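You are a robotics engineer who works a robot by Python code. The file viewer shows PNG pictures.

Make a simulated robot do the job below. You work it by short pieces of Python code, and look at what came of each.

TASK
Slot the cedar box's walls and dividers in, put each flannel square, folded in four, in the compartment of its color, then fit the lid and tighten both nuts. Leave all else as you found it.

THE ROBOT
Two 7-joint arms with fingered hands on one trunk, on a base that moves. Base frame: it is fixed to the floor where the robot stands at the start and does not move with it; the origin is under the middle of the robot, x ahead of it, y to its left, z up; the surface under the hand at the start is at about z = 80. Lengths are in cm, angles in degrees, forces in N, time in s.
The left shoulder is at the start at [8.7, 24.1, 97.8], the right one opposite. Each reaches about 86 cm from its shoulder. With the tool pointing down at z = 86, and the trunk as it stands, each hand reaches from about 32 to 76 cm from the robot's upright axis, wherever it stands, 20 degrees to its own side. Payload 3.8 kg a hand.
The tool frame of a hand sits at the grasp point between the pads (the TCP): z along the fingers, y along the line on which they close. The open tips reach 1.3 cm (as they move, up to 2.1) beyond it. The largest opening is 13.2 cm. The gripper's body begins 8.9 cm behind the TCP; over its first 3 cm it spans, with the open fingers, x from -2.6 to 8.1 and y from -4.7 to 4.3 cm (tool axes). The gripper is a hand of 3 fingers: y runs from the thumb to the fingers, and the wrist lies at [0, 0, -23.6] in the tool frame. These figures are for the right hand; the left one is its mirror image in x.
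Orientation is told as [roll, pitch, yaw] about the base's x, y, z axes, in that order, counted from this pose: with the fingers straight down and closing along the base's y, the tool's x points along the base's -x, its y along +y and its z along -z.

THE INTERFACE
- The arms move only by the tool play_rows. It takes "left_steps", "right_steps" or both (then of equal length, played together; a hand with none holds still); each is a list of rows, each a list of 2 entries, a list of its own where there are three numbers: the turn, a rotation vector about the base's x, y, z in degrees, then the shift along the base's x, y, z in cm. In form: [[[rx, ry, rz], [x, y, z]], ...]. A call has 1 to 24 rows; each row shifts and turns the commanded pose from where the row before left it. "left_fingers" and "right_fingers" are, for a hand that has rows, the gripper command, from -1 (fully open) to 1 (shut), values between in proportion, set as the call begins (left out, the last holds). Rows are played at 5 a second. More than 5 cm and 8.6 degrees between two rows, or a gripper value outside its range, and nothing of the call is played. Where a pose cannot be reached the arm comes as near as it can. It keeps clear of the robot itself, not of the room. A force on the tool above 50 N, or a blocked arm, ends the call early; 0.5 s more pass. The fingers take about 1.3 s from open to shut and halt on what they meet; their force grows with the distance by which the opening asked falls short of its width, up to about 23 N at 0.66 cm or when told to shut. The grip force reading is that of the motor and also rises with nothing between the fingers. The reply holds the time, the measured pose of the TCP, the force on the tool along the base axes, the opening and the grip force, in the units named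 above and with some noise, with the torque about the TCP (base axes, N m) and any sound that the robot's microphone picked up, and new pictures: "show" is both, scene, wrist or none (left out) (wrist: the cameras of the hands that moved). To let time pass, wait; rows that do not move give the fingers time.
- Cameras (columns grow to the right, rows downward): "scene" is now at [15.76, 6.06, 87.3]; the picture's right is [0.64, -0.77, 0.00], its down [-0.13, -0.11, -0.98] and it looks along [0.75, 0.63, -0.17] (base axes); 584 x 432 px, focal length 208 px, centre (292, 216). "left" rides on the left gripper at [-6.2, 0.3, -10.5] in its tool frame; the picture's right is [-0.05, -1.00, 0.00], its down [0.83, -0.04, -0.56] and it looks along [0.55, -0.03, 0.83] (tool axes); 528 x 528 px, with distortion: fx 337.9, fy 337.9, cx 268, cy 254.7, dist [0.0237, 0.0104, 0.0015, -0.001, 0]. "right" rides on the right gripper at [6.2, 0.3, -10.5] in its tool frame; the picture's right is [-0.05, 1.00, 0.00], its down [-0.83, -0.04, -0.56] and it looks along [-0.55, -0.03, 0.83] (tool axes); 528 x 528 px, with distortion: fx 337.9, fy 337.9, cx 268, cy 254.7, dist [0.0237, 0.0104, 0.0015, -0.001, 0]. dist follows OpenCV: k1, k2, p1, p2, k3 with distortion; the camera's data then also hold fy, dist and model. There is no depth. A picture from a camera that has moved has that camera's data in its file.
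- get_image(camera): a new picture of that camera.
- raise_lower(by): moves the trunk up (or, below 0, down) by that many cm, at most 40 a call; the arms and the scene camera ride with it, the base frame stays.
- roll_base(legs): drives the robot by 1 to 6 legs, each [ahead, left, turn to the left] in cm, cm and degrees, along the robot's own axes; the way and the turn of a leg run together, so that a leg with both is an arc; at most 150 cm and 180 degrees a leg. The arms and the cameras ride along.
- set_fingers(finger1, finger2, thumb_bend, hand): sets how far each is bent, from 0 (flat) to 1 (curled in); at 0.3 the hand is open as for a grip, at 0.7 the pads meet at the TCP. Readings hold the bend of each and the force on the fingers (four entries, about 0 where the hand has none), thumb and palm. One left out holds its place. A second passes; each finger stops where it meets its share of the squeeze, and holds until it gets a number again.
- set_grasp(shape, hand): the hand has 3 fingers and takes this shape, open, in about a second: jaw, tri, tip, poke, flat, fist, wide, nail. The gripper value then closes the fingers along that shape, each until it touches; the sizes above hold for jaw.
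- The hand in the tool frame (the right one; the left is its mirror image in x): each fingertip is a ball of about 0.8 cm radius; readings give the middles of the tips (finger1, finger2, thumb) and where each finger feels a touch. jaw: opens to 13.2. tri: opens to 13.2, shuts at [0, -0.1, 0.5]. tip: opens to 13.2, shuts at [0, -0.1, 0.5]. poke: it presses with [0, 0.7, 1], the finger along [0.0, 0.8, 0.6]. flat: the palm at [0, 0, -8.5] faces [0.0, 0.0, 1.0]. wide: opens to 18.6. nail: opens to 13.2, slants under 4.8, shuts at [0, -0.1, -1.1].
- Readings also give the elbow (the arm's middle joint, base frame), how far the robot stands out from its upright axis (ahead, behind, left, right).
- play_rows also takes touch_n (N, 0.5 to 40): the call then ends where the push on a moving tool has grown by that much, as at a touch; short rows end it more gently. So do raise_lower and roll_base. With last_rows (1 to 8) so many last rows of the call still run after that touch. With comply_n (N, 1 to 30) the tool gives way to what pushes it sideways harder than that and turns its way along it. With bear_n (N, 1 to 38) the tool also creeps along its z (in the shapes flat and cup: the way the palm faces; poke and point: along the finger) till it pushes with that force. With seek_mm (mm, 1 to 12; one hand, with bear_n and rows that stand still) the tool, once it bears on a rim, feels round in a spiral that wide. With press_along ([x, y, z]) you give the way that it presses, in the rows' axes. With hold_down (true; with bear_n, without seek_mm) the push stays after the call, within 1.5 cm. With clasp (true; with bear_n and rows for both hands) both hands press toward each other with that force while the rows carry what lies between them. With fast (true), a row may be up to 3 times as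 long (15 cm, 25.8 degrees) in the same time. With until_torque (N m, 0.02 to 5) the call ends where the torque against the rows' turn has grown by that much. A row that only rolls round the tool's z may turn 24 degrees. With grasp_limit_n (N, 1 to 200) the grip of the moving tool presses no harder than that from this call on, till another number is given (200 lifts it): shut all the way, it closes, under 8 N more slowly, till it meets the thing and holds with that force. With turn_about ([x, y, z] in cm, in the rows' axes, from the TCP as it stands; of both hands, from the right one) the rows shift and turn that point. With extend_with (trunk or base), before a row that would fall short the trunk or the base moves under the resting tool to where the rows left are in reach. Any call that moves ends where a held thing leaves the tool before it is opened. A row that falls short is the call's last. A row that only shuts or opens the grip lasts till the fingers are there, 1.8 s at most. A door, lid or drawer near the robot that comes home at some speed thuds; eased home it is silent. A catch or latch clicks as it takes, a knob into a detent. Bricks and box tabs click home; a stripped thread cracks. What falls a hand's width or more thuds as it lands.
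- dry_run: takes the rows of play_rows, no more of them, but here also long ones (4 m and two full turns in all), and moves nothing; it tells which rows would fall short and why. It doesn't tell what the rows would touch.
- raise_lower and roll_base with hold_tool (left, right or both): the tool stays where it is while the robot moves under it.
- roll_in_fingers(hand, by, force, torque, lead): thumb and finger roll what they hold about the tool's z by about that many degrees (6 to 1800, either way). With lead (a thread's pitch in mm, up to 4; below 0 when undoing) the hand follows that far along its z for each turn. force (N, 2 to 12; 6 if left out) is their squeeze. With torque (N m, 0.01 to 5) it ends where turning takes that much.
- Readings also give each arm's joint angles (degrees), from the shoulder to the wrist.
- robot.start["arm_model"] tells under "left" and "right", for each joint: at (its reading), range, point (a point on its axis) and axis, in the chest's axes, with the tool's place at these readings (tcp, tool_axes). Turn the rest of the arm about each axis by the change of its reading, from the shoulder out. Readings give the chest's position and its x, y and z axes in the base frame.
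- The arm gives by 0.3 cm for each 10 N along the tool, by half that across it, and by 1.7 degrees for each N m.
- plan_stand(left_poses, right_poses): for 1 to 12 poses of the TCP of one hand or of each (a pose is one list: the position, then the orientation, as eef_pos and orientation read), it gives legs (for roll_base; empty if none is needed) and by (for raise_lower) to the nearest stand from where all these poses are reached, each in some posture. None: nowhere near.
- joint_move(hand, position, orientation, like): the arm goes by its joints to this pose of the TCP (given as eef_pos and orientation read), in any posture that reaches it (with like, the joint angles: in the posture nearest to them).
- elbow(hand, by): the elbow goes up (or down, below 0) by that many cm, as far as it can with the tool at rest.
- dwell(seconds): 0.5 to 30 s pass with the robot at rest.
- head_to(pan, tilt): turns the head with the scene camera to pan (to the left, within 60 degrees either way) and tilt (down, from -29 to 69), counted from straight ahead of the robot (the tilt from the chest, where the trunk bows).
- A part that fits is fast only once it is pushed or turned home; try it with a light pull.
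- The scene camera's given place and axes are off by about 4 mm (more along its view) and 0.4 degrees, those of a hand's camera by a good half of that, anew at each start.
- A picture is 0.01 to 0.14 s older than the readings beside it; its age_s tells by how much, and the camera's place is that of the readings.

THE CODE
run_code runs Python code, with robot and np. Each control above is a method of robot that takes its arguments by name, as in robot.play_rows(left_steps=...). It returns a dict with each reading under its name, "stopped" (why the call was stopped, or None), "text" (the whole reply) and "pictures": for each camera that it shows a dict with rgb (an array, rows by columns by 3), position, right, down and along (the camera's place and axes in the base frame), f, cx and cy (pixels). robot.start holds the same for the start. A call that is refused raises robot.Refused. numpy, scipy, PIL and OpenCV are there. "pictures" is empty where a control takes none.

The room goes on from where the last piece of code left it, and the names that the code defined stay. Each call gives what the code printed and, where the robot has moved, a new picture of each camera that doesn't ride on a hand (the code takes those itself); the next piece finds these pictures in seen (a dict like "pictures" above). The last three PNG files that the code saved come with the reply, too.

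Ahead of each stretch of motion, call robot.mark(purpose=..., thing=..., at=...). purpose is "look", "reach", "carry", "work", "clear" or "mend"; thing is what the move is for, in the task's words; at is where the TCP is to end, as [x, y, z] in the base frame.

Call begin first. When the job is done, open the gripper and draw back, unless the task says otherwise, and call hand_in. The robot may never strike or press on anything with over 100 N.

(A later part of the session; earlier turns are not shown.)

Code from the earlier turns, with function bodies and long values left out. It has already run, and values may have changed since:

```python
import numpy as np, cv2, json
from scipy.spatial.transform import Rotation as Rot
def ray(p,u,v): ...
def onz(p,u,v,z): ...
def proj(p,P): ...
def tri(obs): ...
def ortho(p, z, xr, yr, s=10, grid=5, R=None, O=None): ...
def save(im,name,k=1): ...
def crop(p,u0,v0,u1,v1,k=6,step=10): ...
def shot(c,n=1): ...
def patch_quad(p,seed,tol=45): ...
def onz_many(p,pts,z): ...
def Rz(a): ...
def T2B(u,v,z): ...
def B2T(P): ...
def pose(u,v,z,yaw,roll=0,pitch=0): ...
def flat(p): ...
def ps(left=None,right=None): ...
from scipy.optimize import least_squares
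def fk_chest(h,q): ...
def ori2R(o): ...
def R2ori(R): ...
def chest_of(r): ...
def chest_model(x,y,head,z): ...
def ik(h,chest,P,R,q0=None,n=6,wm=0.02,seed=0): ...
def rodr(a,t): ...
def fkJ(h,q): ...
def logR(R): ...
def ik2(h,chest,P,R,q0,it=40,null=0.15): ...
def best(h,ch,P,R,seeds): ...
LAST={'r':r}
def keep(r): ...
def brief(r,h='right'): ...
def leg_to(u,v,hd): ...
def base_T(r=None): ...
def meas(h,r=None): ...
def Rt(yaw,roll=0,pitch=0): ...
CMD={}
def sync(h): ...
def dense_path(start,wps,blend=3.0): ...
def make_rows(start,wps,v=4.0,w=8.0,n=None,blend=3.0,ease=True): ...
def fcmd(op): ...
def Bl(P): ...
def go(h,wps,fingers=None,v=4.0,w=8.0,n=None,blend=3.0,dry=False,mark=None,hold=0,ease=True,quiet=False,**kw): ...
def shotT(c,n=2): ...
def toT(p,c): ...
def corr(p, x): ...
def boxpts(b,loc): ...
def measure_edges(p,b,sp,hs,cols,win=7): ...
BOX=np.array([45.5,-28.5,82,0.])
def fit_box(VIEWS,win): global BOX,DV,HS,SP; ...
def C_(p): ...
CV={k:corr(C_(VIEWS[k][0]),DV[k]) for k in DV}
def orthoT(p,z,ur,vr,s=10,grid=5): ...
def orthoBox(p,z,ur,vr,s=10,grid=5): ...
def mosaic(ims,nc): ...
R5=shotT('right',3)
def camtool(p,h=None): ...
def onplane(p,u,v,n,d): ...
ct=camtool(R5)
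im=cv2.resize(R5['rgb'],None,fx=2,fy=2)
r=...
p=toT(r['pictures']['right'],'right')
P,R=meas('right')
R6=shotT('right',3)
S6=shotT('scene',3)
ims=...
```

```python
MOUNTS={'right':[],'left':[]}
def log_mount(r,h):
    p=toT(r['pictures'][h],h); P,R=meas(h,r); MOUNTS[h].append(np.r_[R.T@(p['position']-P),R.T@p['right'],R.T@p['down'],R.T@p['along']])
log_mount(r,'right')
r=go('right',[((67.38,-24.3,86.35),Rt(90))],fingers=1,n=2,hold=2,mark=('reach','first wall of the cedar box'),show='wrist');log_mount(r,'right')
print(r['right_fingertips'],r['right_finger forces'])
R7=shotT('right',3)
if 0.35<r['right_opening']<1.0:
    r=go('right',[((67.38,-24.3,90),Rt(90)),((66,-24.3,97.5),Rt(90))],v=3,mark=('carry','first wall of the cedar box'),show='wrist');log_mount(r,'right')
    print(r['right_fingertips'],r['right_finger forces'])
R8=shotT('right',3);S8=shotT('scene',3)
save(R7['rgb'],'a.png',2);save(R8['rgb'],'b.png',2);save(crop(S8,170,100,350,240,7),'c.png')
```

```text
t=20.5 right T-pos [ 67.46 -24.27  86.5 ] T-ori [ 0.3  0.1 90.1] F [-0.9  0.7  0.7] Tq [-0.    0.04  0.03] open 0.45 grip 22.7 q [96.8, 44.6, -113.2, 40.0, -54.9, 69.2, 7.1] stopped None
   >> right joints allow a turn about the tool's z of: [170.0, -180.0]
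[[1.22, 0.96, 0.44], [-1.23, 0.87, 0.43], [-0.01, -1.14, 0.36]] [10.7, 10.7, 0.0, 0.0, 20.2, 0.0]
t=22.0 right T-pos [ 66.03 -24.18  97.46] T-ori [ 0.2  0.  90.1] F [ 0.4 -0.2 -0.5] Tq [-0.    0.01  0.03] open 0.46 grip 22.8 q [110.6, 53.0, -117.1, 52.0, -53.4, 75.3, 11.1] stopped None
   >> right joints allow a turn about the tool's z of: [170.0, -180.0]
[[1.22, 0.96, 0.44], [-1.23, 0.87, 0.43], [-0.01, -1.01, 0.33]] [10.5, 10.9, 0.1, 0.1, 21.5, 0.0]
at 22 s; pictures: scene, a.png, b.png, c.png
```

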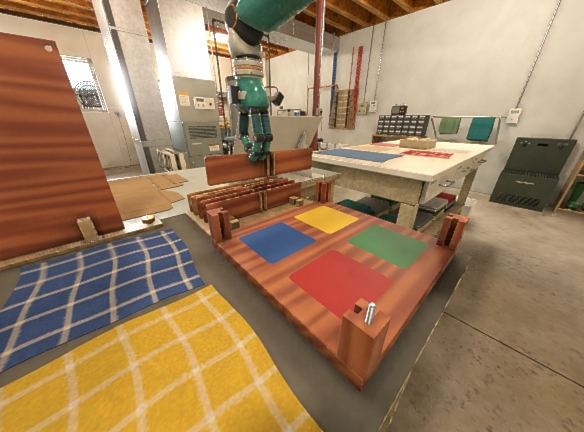

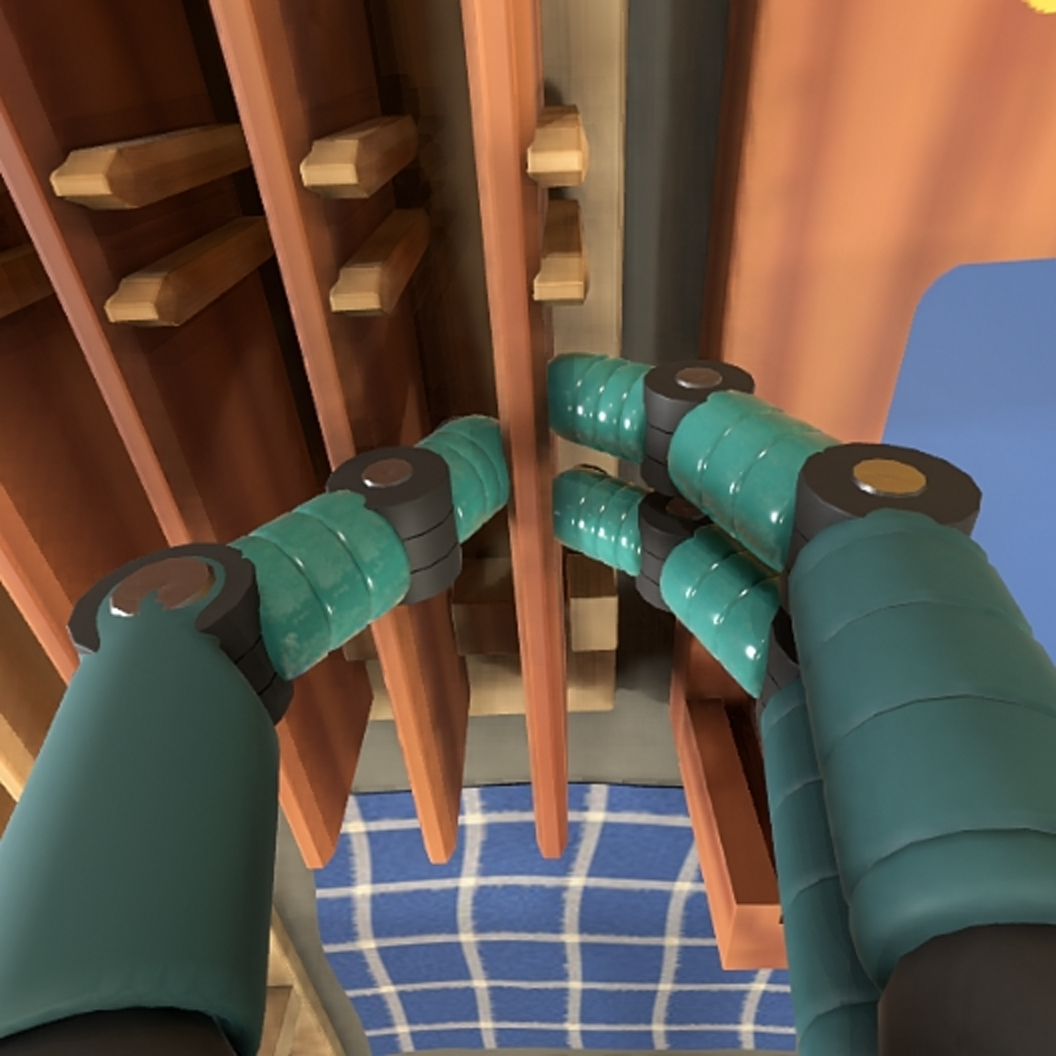

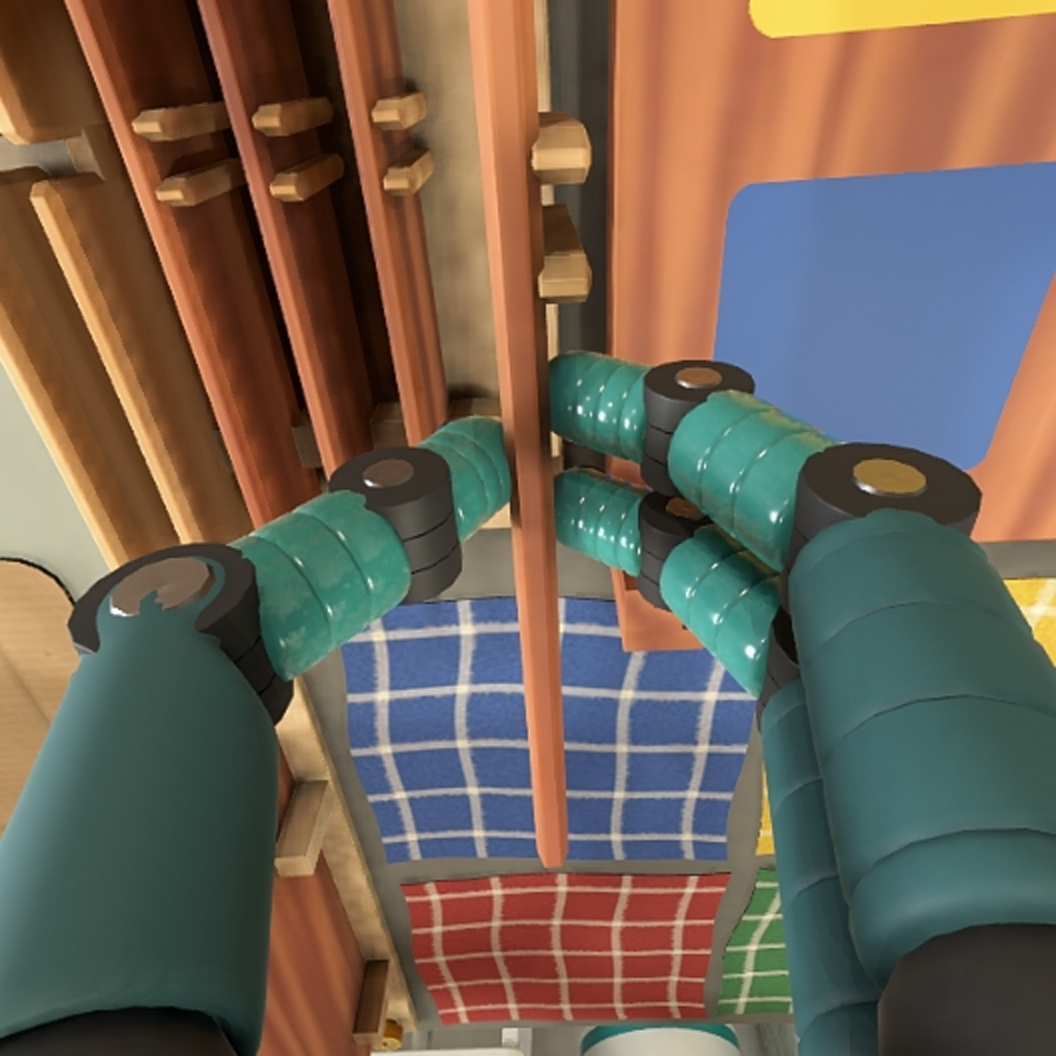

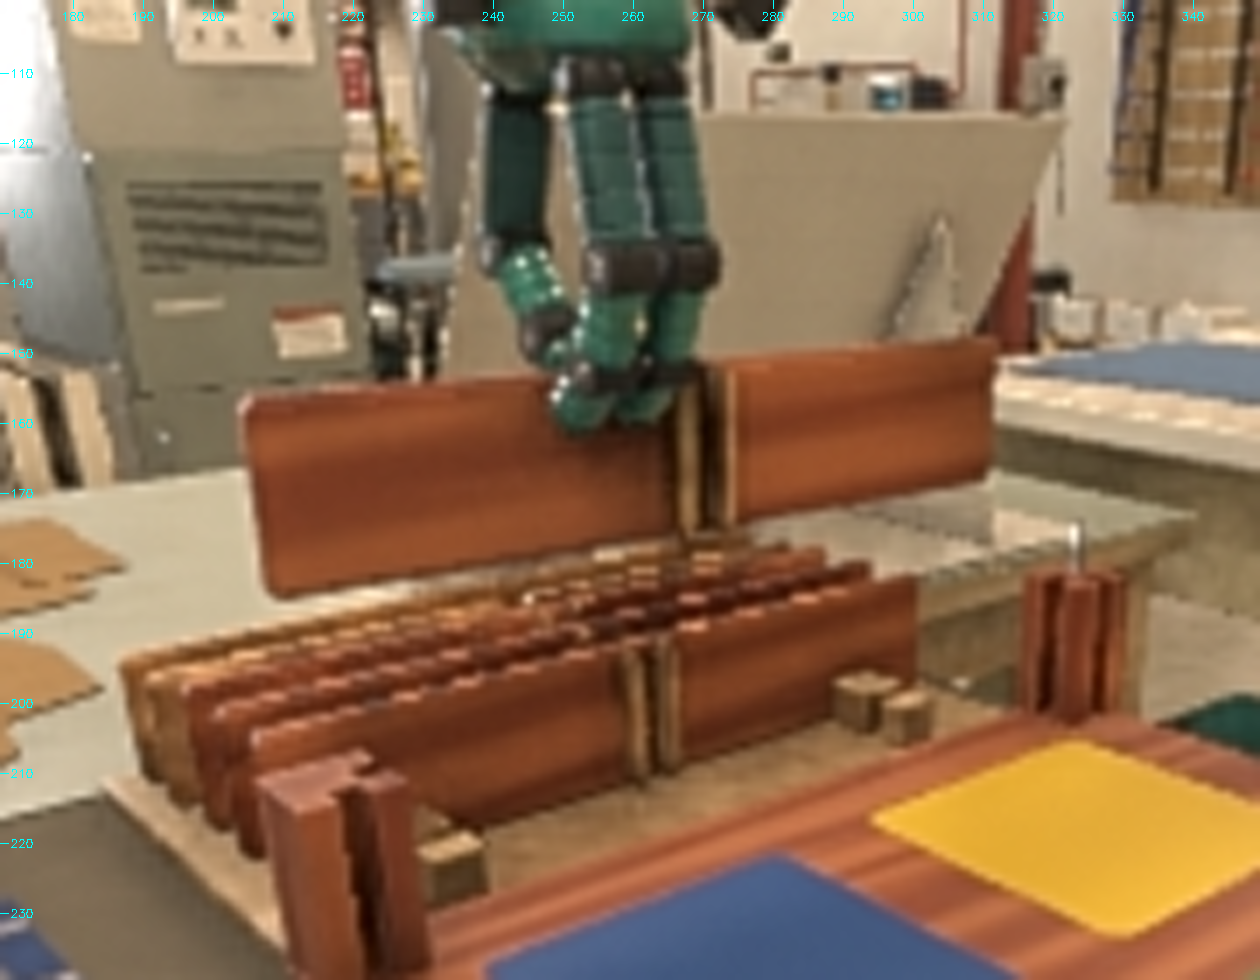

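```python
wp=[((58,-27,100),Rt(130)),((44,-31,100),Rt(200)),((32,-32.4,99.5),Rt(255)),((28.95,-32.42,96.5),Rt(269.9))]
d=go('right',wp,dry=True,w=8.4)
if 'every row is in reach' in d['text']:
    r=go('right',wp,w=8.4,mark=('carry','first wall of the cedar box'),show='wrist');log_mount(r,'right')
R9=shotT('right',3);S9=shotT('scene',3)
save(R9['rgb'],'a.png',2);save(crop(S9,320,170,520,400,5),'c.png')
```

```text
23 rows
every row is in reach
right fingertips at the last pose, as now bent (base frame): [[40.1, -16.1, 96.1], [41.1, -18.3, 96.1], [38.9, -18.0, 96.3]]
t=27.0 right T-pos [ 28.95 -32.33  96.57] T-ori [ -0.1   0.1 -90. ] F [ 0.3 -0.6 -1.5] Tq [-0.05  0.02  0.01] open 0.46 grip 23.3 q [117.9, 127.4, -114.4, 138.6, -85.5, 80.4, -148.9] stopped None
   >> right joints allow a turn about the tool's z of: [320.0, -20.0]
at 27 s; pictures: scene, a.png, c.png
```

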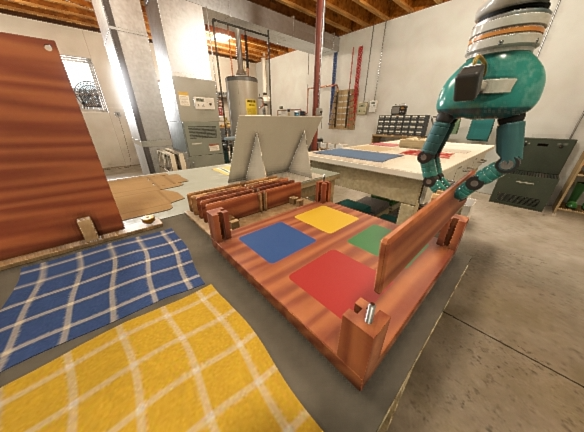

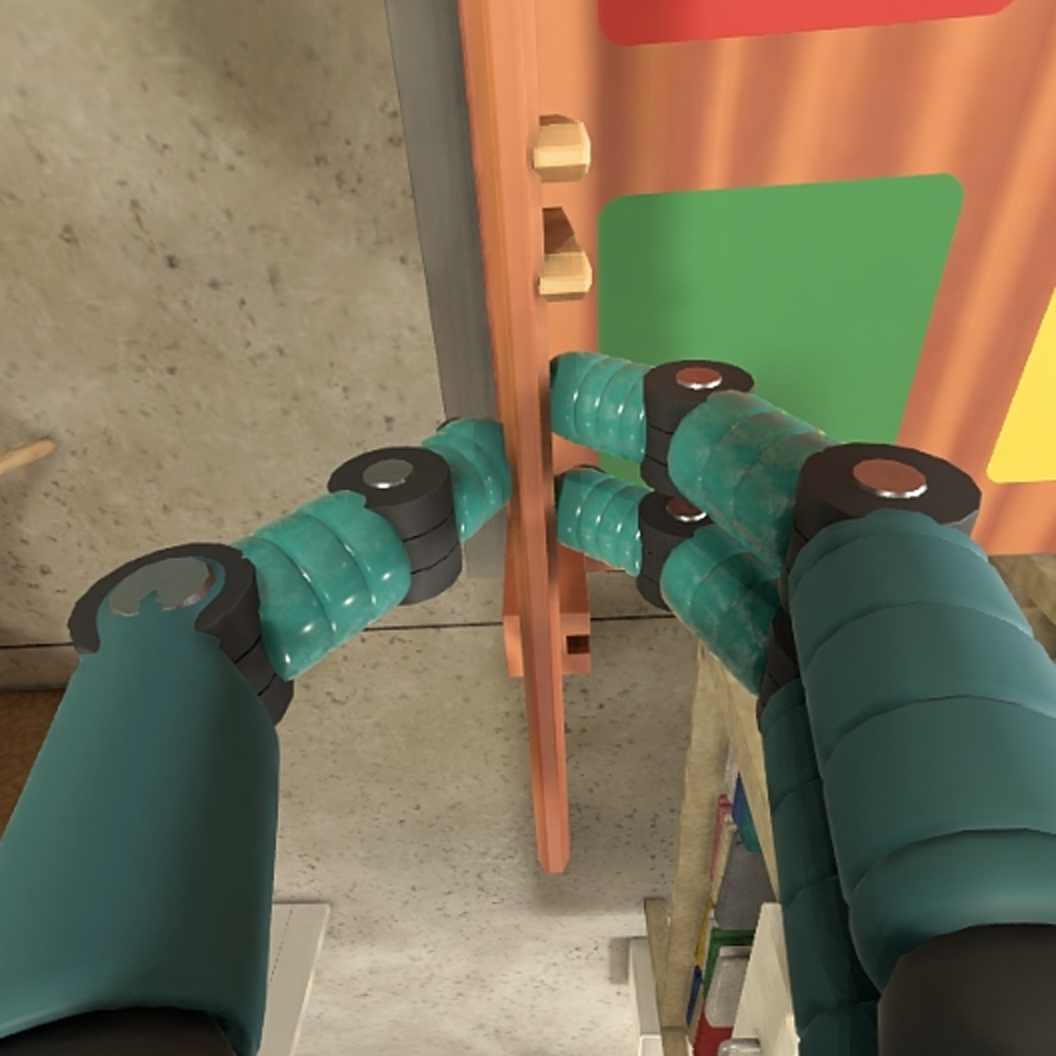

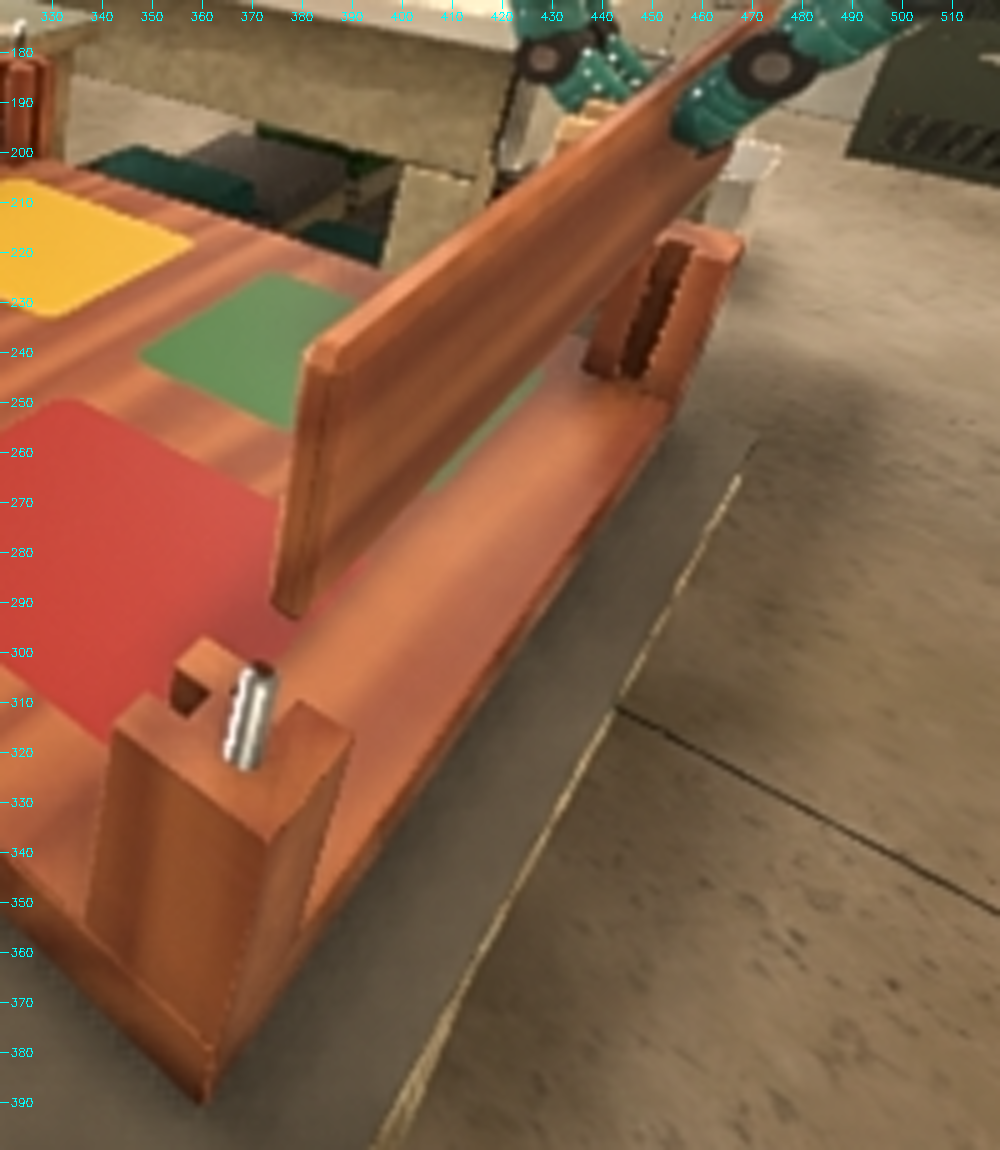

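```python
def wall_edges(L=15.5,t=.4,H=6.0,ribs=True,c=.6,e=.2):
    E=[]
    for s in(-1,1):
        E+=[((-L+c,s*t,-c),(L-c,s*t,-c)),((-L+c,s*t,-H+c),(L-c,s*t,-H+c)),((-L+e,s*(t-e),0),(L-e,s*(t-e),0)),((-L+e,s*(t-e),-H),(L-e,s*(t-e),-H))]
        for x in(-1,1):
            E+=[((x*(L-c),s*t,-c),(x*(L-c),s*t,-H+c)),((x*L,s*(t-e),-e),(x*L,s*(t-e),-H+e)),((x*(L-c),s*t,-c),(x*L,s*(t-e),-e)),((x*(L-c),s*t,-H+c),(x*L,s*(t-e),-H+e))]
    for x in(-1,1): E+=[((x*L,-(t-e),-e),(x*L,(t-e),-e)),((x*L,-(t-e),-H+e),(x*L,(t-e),-H+e)),((x*(L-e),-(t-e),0),(x*(L-e),(t-e),0)),((x*(L-e),-(t-e),-H),(x*(L-e),(t-e),-H))]
    if ribs:
        for x0,x1 in[(-1.12,-.48),(.48,1.12)]:
            for zz in(-.8,-H+.1):
                q=[(x0,t,zz),(x0,t+.8,zz),(x1,t+.8,zz),(x1,t,zz)]; E+=[(q[i],q[i+1]) for i in range(3)]
    return np.array(E,float)
def post_edges(z=88.65):
    E=[]
    for su in(-1,1):
        for sv in(-1,1):
            q=[(18,18),(18,14.8),(16.87,14.8),(16.87,15.7),(15.93,15.7),(15.93,14.8),(14.8,14.8),(14.8,15.93),(15.7,15.93),(15.7,16.87),(14.8,16.87),(14.8,18),(18,18)]
            q=[boxpts(BOX,[su*a,sv*b,z-BOX[2]]) for a,b in q]; E+=[(q[i],q[i+1]) for i in range(len(q)-1)]
    return np.array(E)
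def overlay(p,sets,box,k=6,step=10):
    u0,v0,u1,v1=box; im=crop(p,u0,v0,u1,v1,k,step)
    for E,col in sets:
        for a,b in E:
            pts=proj(p,a+np.linspace(0,1,12)[:,None]*(b-a)); pts=pts[pts[:,0]>-5000]
            if len(pts)>1: cv2.polylines(im,[((pts-[u0,v0]+.5)*k*16-8).clip(-1e6,1e6).astype(np.int32)],False,col,1,cv2.LINE_AA,4)
    return im
def wpose(x): # x: u,v,z,yaw,pitch(about Y),roll(about X)
    return np.array(x[:3],float),Rot.from_euler('ZYX',x[3:6],degrees=True).as_matrix()
def place(E,x): P,R=wpose(x); return E@R.T+P
WE=wall_edges()
x6=[67.4,-28.42,87.0,90,0,0]
save(mosaic([overlay(C_(R6),[(place(WE,x6),(0,255,255))],(230,30,320,160),6),overlay(C_(R6),[(place(WE,x6),(0,255,255))],(240,320,330,450),6)],2),'a.png')
x9=[28.95,-28.3,97.0,270,0,0]
save(mosaic([overlay(C_(R9),[(place(WE,x9),(0,255,255))],(230,30,320,160),6),overlay(C_(R9),[(place(WE,x9),(0,255,255)),(post_edges(),(255,255,0))],(230,300,320,450),6)],2),'b.png')
save(overlay(C_(S9),[(place(WE,x9),(0,255,255)),(post_edges(),(255,255,0))],(335,155,495,345),6),'c.png')
```

```text
at 27 s; pictures: a.png, b.png, c.png
```

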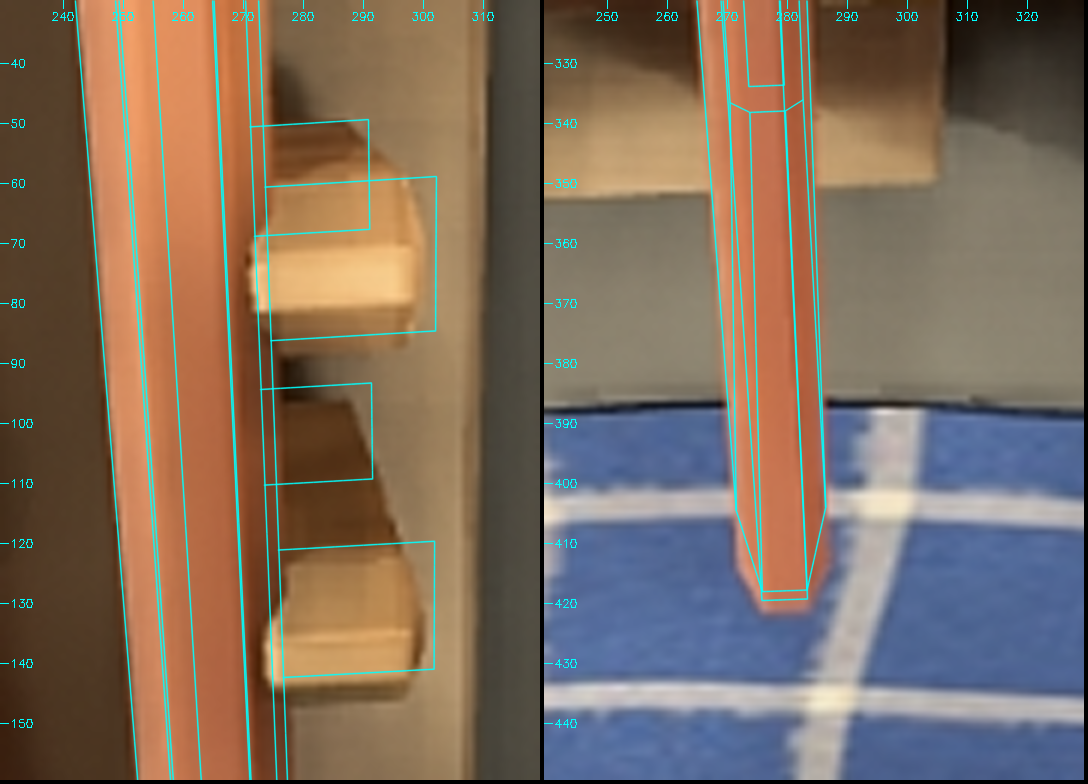

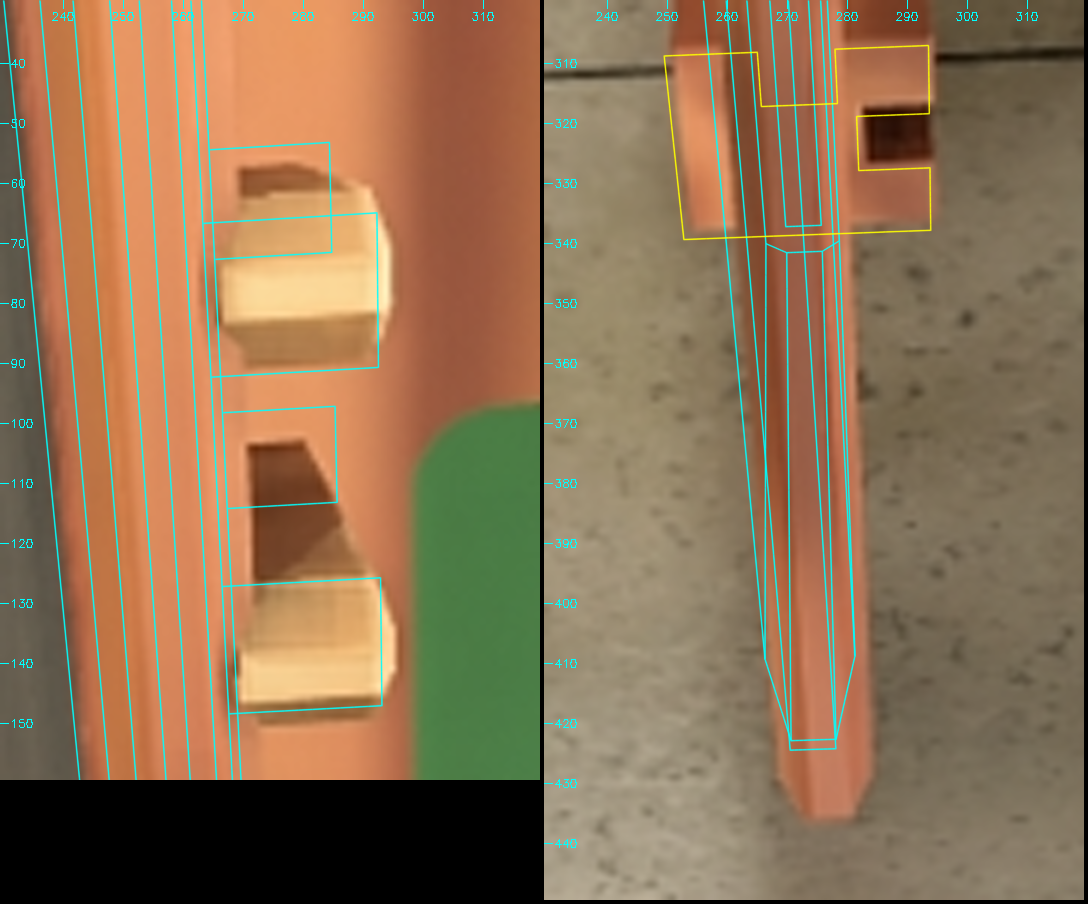

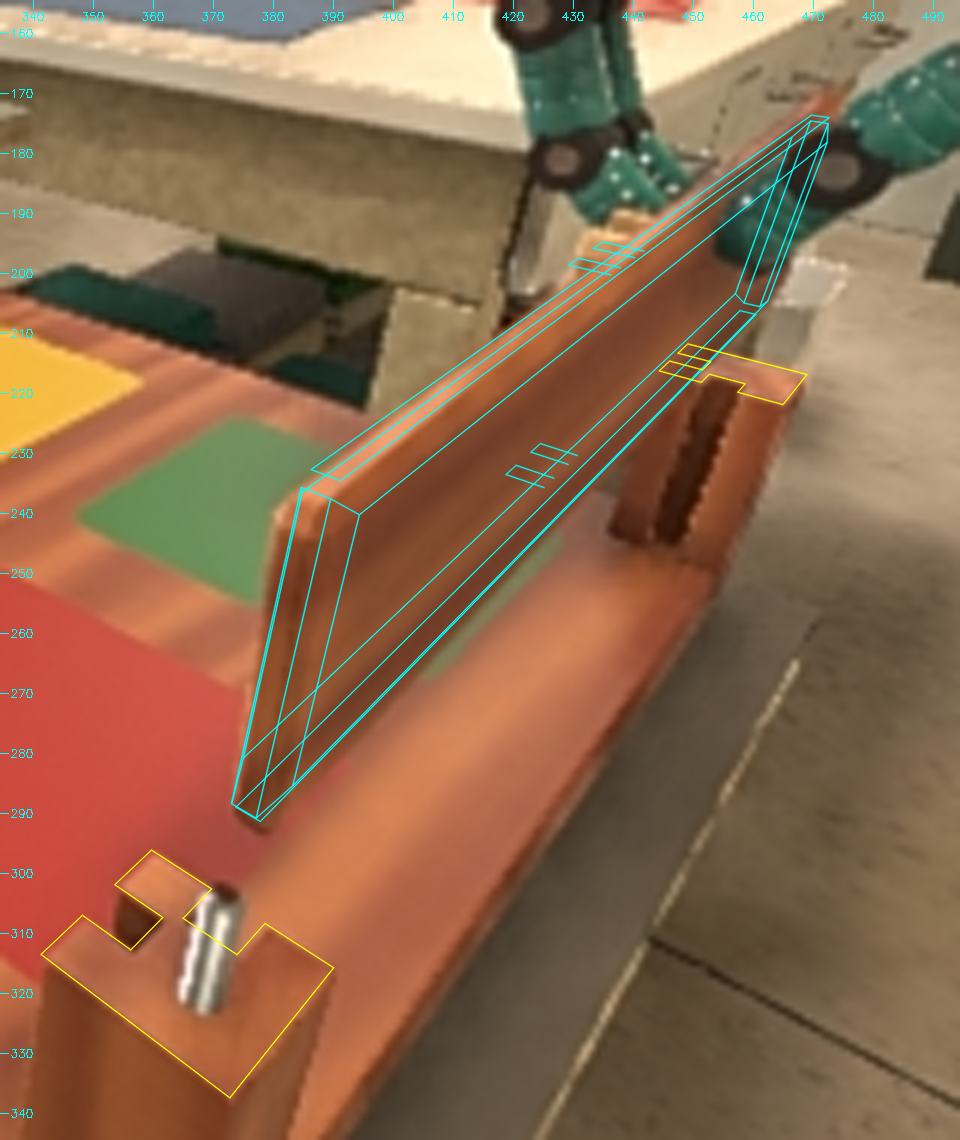

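```python
def to_wall(P,x): p0,R=wpose(x); return R.T@(P-p0)
c6=C_(R6)
FW={'A':to_wall(onz(c6,280,421.5,86.95),x6),'B':to_wall(onz(c6,285,76,86.95),x6),'C':to_wall(onz(c6,286,139.3,86.95),x6),'D':to_wall(onz(c6,288,96.5,81.2),x6),'D2':to_wall(onz(c6,276.5,97,81.2),x6)}
print({k:np.round(v,2) for k,v in FW.items()})
def fit_pose(obs,x0,prior=None):
    def res(x):
        P,R=wpose(x); o=[(proj(p,R@np.array(X,float)+P)-uv)/s for p,X,uv,s in obs]
        if prior is not None: o.append((x-x0)/prior)
        return np.concatenate(o)
    s=least_squares(res,x0); print('pose',np.round(s.x,2),'sd',np.round(np.sqrt(np.diag(np.linalg.inv(s.jac.T@s.jac))),2),'res',np.round(s.fun,1)); return s.x
c9=C_(R9);s9=C_(S9)
obs=[(c9,FW['A'],(277.5,436),.5),(c9,FW['B'],(279.3,78.3),.5),(c9,FW['C'],(281.3,142),.5),(c9,FW['D'],(280.3,103),.7),(c9,FW['D2'],(270.7,103.5),.7),
 (s9,(-15.5,0,-.3),(383.2,241.5),1.),(s9,(-15.45,0,-5.9),(377,292),1.),(s9,(15.3,0,0),(472.5,169.5),1.5)]
x9=fit_pose(obs,np.array([28.95,-28.3,97.0,270,0,0]))
print(place(np.array([[-15.5,0,-6],[15.5,0,-6]]),x9), boxpts(BOX,[[-16.4,15.5,0],[-16.4,-15.5,0]]))
save(overlay(s9,[(place(WE,x9),(0,255,255)),(post_edges(),(255,255,0))],(335,155,495,345),6),'c.png')
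```

```text
{'A': array([ 1.557e+01,  1.000e-02, -5.000e-02]), 'B': array([-0.81,  0.68, -0.05]), 'C': array([ 0.84,  0.67, -0.05]), 'D': array([ 0.58,  1.05, -5.8 ]), 'D2': array([ 0.57,  0.55, -5.8 ])}
pose [ 29.09 -28.19  97.07 269.98  -1.82  -1.74] sd [0.01 0.01 0.04 0.09 0.12 0.23] res [ 0.1  0.1  0.4 -0.7 -0.3  1.5  1.2 -0.4 -1.6 -0.3  0.6  0.4 -1.7  1.3
 -0.8  0.7]
[[ 28.91255519 -12.89167937  90.58663758]
 [ 28.9043351  -43.87605227  91.57079626]] [[ 28.97139015 -12.82152717  82.5435097 ]
 [ 28.91395502 -43.82147396  82.5435097 ]]
at 27 s; pictures: c.png
```

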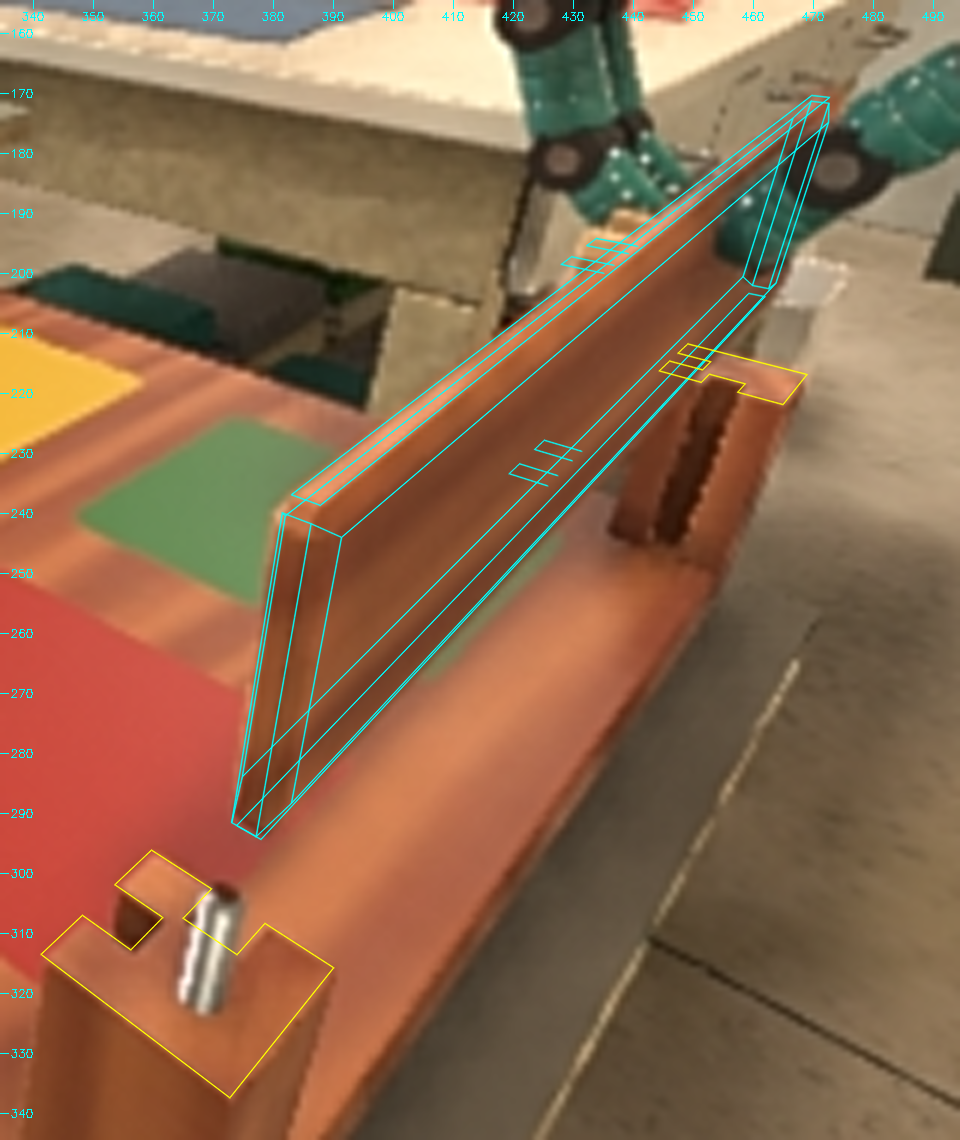

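```python
def hand_for(h,xnow,xgoal):
    P0,R0_=wpose(xnow);P1,R1_=wpose(xgoal); D=R1_@R0_.T; Pc,Rc=CMD[h]
    return P1+D@(Pc-P0), D@Rc
def play(h,rows,end,fingers=None,mark=None,quiet=False,**kw):
    if mark: robot.mark(purpose=mark[0],thing=mark[1],at=Bl(end[0]))
    a={h+'_steps':rows}
    if fingers is not None: a[h+'_fingers']=fingers
    r=keep(robot.play_rows(**a,**kw))
    if r['stopped']: sync(h)
    else: CMD[h]=(np.array(end[0],float),end[1])
    if 'pictures' in r and h in r['pictures']: log_mount(r,h)
    if not quiet: brief(r,h)
    return r
def dz(d): return [[0,0,0],[0,0,float(d)]]
def insert(h,xnow,xgoal_uvyaw,thing,ztop_start=95.3,ztop_end=88.2,touch=3.5,n0=3):
    u,v,yaw=xgoal_uvyaw
    P,R=hand_for(h,xnow,[u,v,ztop_start,yaw,0,0])
    rows=make_rows(CMD[h],[(P,R)],n=n0,ease=False)
    D=ztop_start-ztop_end; first=[.3]*5; last=[.25,.2,.2,.2]; nm=24-len(rows)-9; mid=(D-sum(first)-sum(last)); k=min(nm,int(np.ceil(mid/.5)))
    rows+=[dz(-d) for d in first+[mid/k]*k+last]
    return play(h,rows,(P-[0,0,D],R),mark=('work',thing),touch_n=touch,show='wrist')
r=insert('right',x9,(29.0,-28.28,269.9),'first wall of the cedar box')
R10=shotT('right',3);S10=shotT('scene',3)
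save(R10['rgb'],'a.png',2);save(crop(S10,320,170,520,400,5),'c.png')
```

```text
t=29.7 right T-pos [ 29.   -32.33  92.99] T-ori [  1.5   1.6 -89.7] F [0.6 3.2 0.5] Tq [-0.07 -0.03 -0.03] open 0.44 grip 23.2 q [113.5, 127.0, -119.2, 138.5, -90.4, 71.1, -150.0] stopped stopped in row 10 (right hand): the force on the tool changed by as much as was asked; the commanded pose now lies on the row's line, as far along as the tool got
   >> right joints allow a turn about the tool's z of: [320.0, -20.0] | stopped in row 10 (right hand): the force on the tool changed by as much as was asked; the commanded pose now lies on the row's line, as far along as the tool got
at 30 s; pictures: scene, a.png, c.png
```

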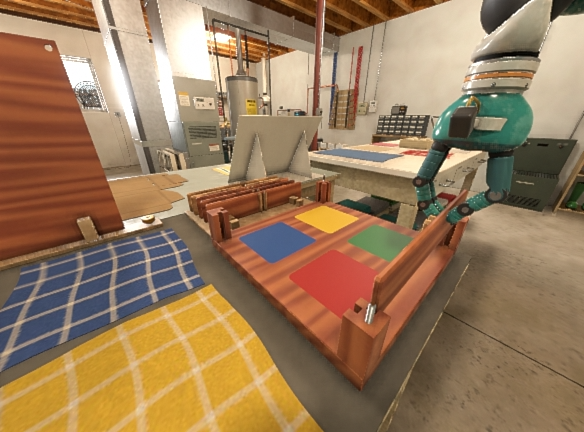

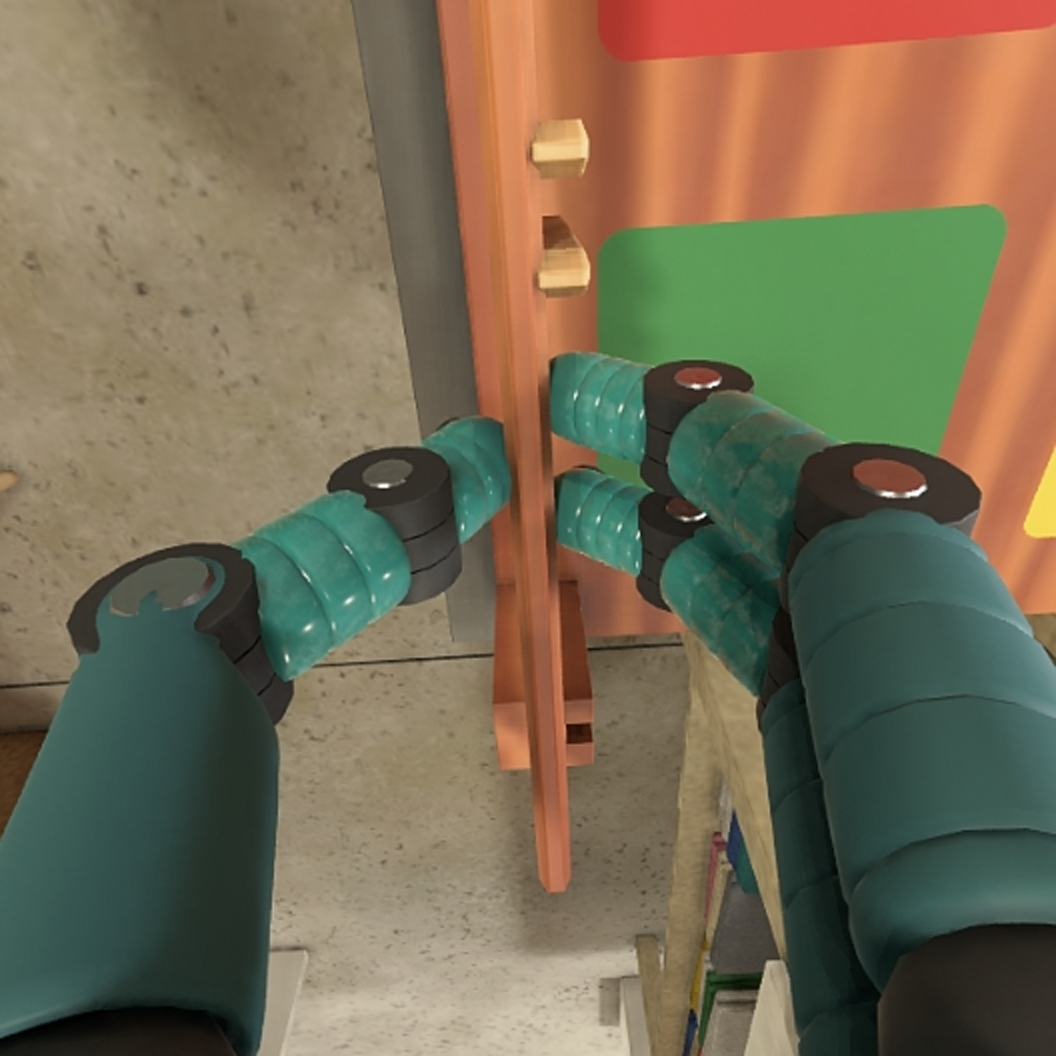

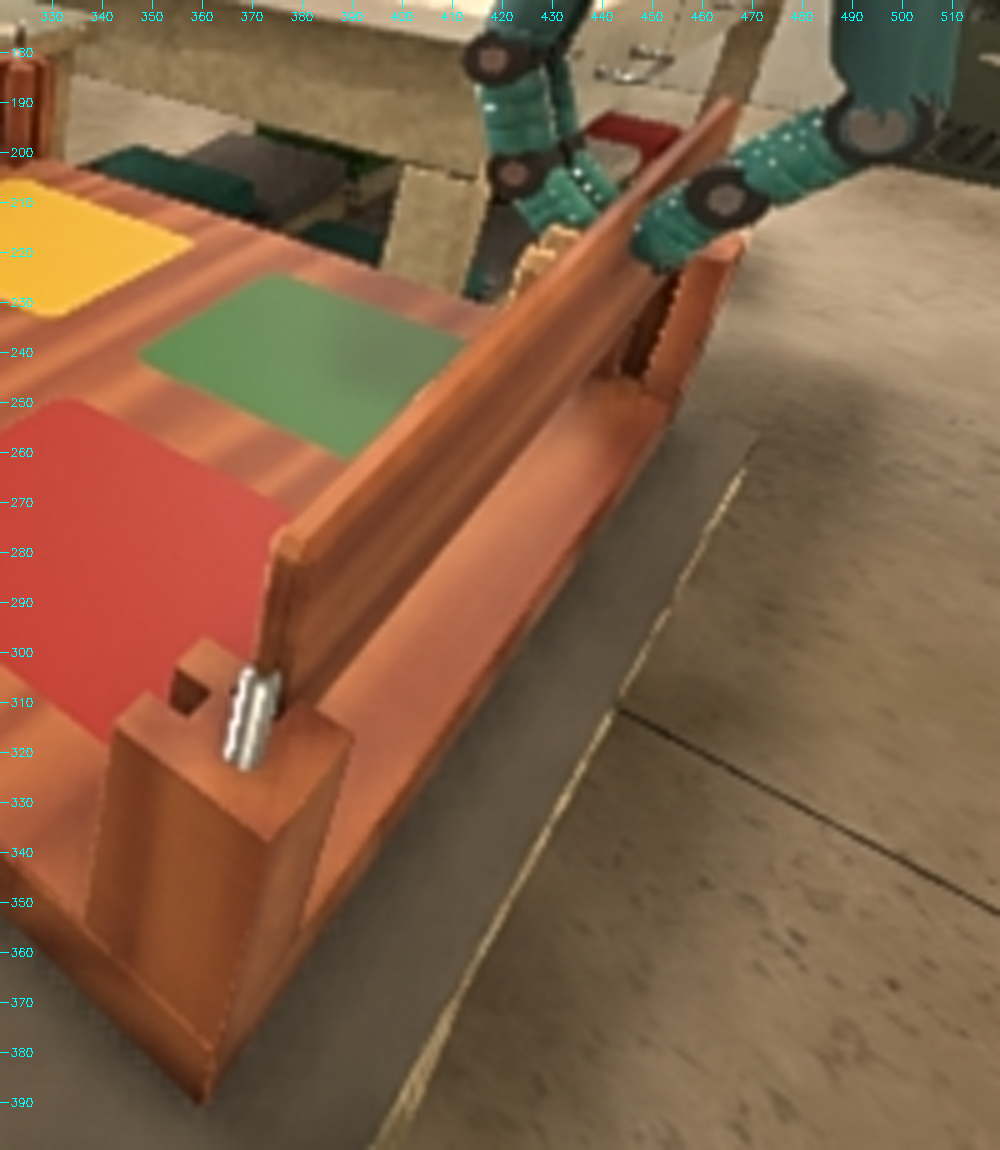

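```python
c10=C_(R10);s10=C_(S10)
save(mosaic([overlay(c10,[],(230,30,320,160),6),overlay(c10,[(post_edges(),(255,255,0))],(230,320,320,460),6)],2),'b.png')
obs=[(c10,FW['A'],(277.5,445.5),.5),(c10,FW['B'],(278.5,76.5),.5),(c10,FW['C'],(280.3,140),.5),(c10,FW['D'],(278.5,108),.7),
 (s10,(-15.5,0,-.3),(377.3,280),1.),(s10,(15.3,0,0),(465,189),1.5)]
x10=fit_pose(obs,np.array([28.95,-28.3,93.5,270,0,0]))
print(place(np.array([[-15.5,0,-6],[15.5,0,-6]]),x10))
save(overlay(s10,[(place(WE,x10),(0,255,255)),(post_edges(),(255,255,0))],(335,175,495,345),6),'c.png')
```

```text
pose [ 29.11 -28.24  93.4  270.04  -3.01  -1.1 ] sd [0.01 0.01 0.05 0.09 0.17 0.32] res [ 0.4 -0.1 -0.3 -0.6 -0.2  0.6 -0.   0.5 -1.6 -0.3 -0.6  0.5]
[[ 28.98503739 -13.08047052  86.59356445]
 [ 29.00711565 -44.03780468  88.21928718]]
at 30 s; pictures: b.png, c.png
```

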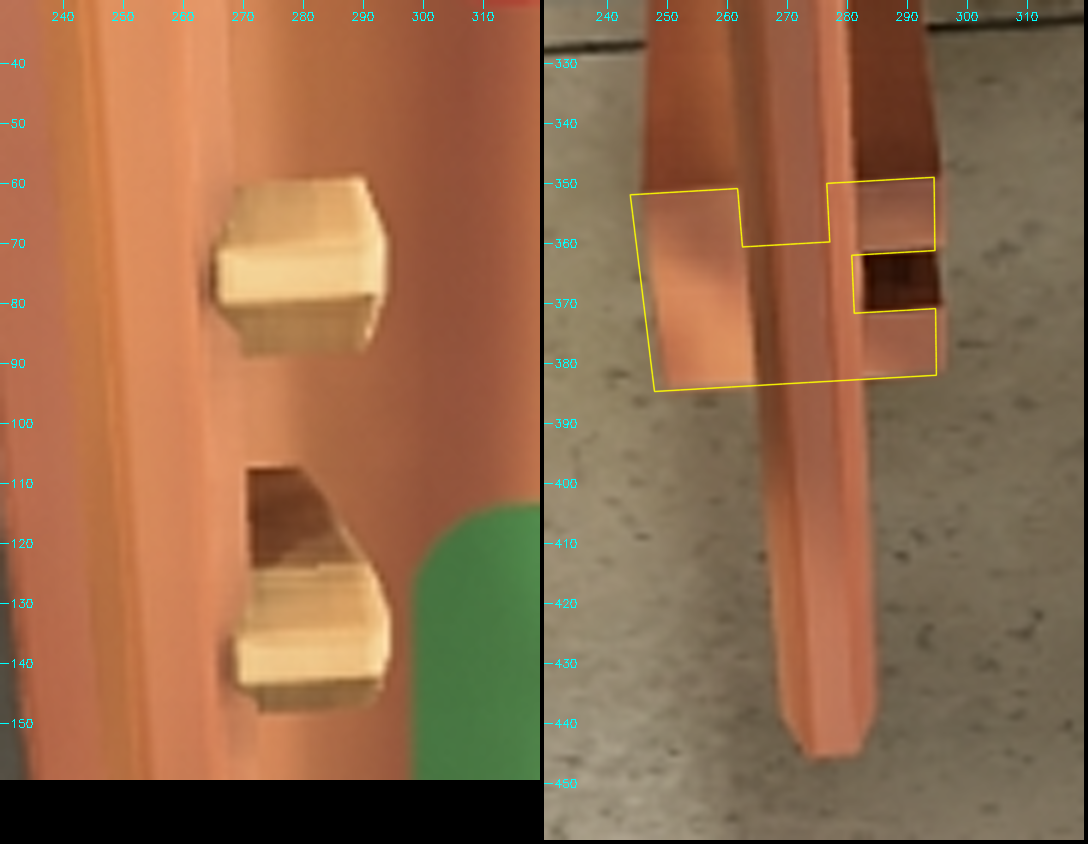

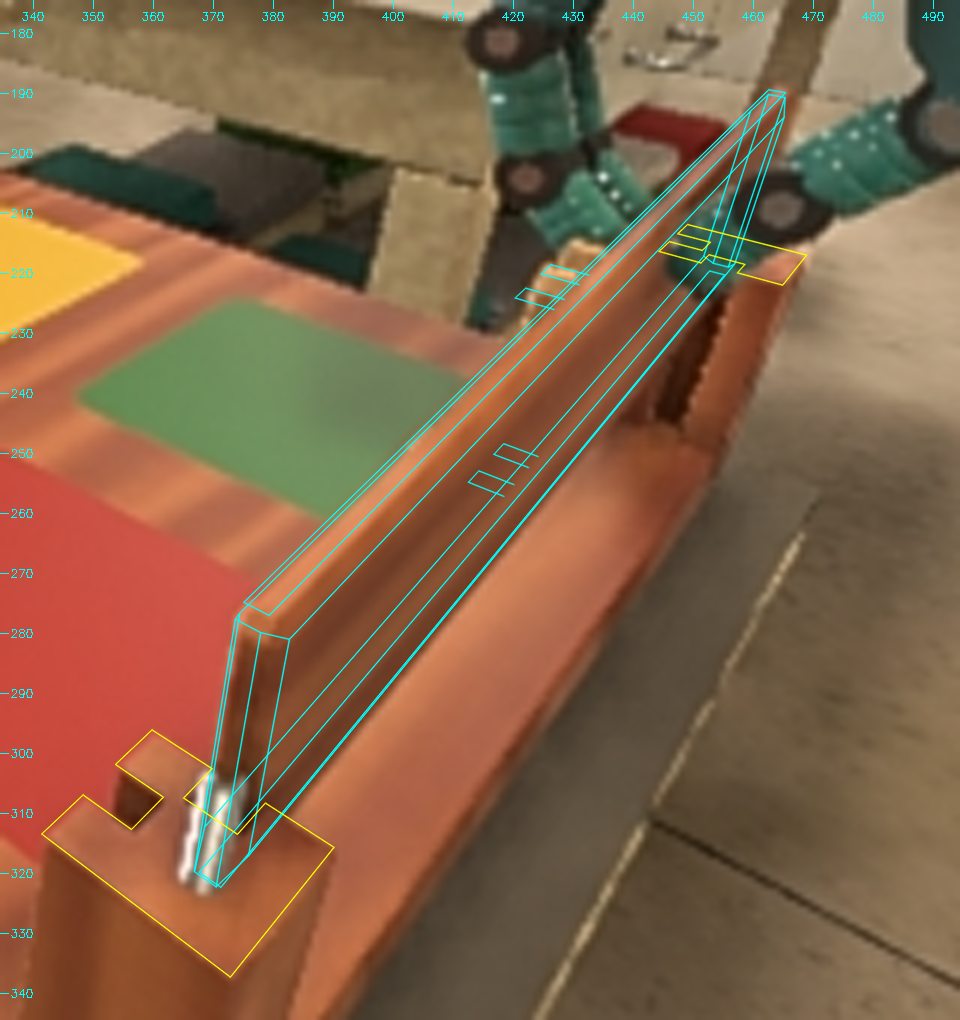

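```python
def lower_in(h,xnow,goal,z0,z1,thing,touch=4,n0=4):
    P,R=hand_for(h,xnow,[goal[0],goal[1],z0,goal[2],0,0])
    rows=make_rows(CMD[h],[(P,R)],n=n0,ease=False); D=z0-z1; last=[.25,.2,.2,.2]; k=max(1,int(np.ceil((D-.85)/.5)))
    rows+=[dz(-d) for d in [(D-.85)/k]*k+last]
    return play(h,rows,(P-[0,0,D],R),mark=('work',thing),touch_n=touch,show='wrist')
r=lower_in('right',x10,(29.06,-28.3,269.95),92.7,88.1,'first wall of the cedar box')
R11=shotT('right',3);S11=shotT('scene',3)
save(R11['rgb'],'a.png',2);save(crop(S11,320,170,520,400,5),'c.png')
```

```text
t=31.0 right T-pos [ 28.99 -32.25  92.67] T-ori [  2.3   3.6 -89.7] F [-0.2  4.   1. ] Tq [-0.12 -0.03  0.02] open 0.45 grip 23.2 q [112.9, 128.1, -119.9, 137.8, -89.4, 68.9, -152.4] stopped stopped in row 4 (right hand): the force on the tool changed by as much as was asked; the commanded pose now lies on the row's line, as far along as the tool got
   >> right joints allow a turn about the tool's z of: [320.0, -20.0] | stopped in row 4 (right hand): the force on the tool changed by as much as was asked; the commanded pose now lies on the row's line, as far along as the tool got
at 31 s; pictures: scene, a.png, c.png
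```

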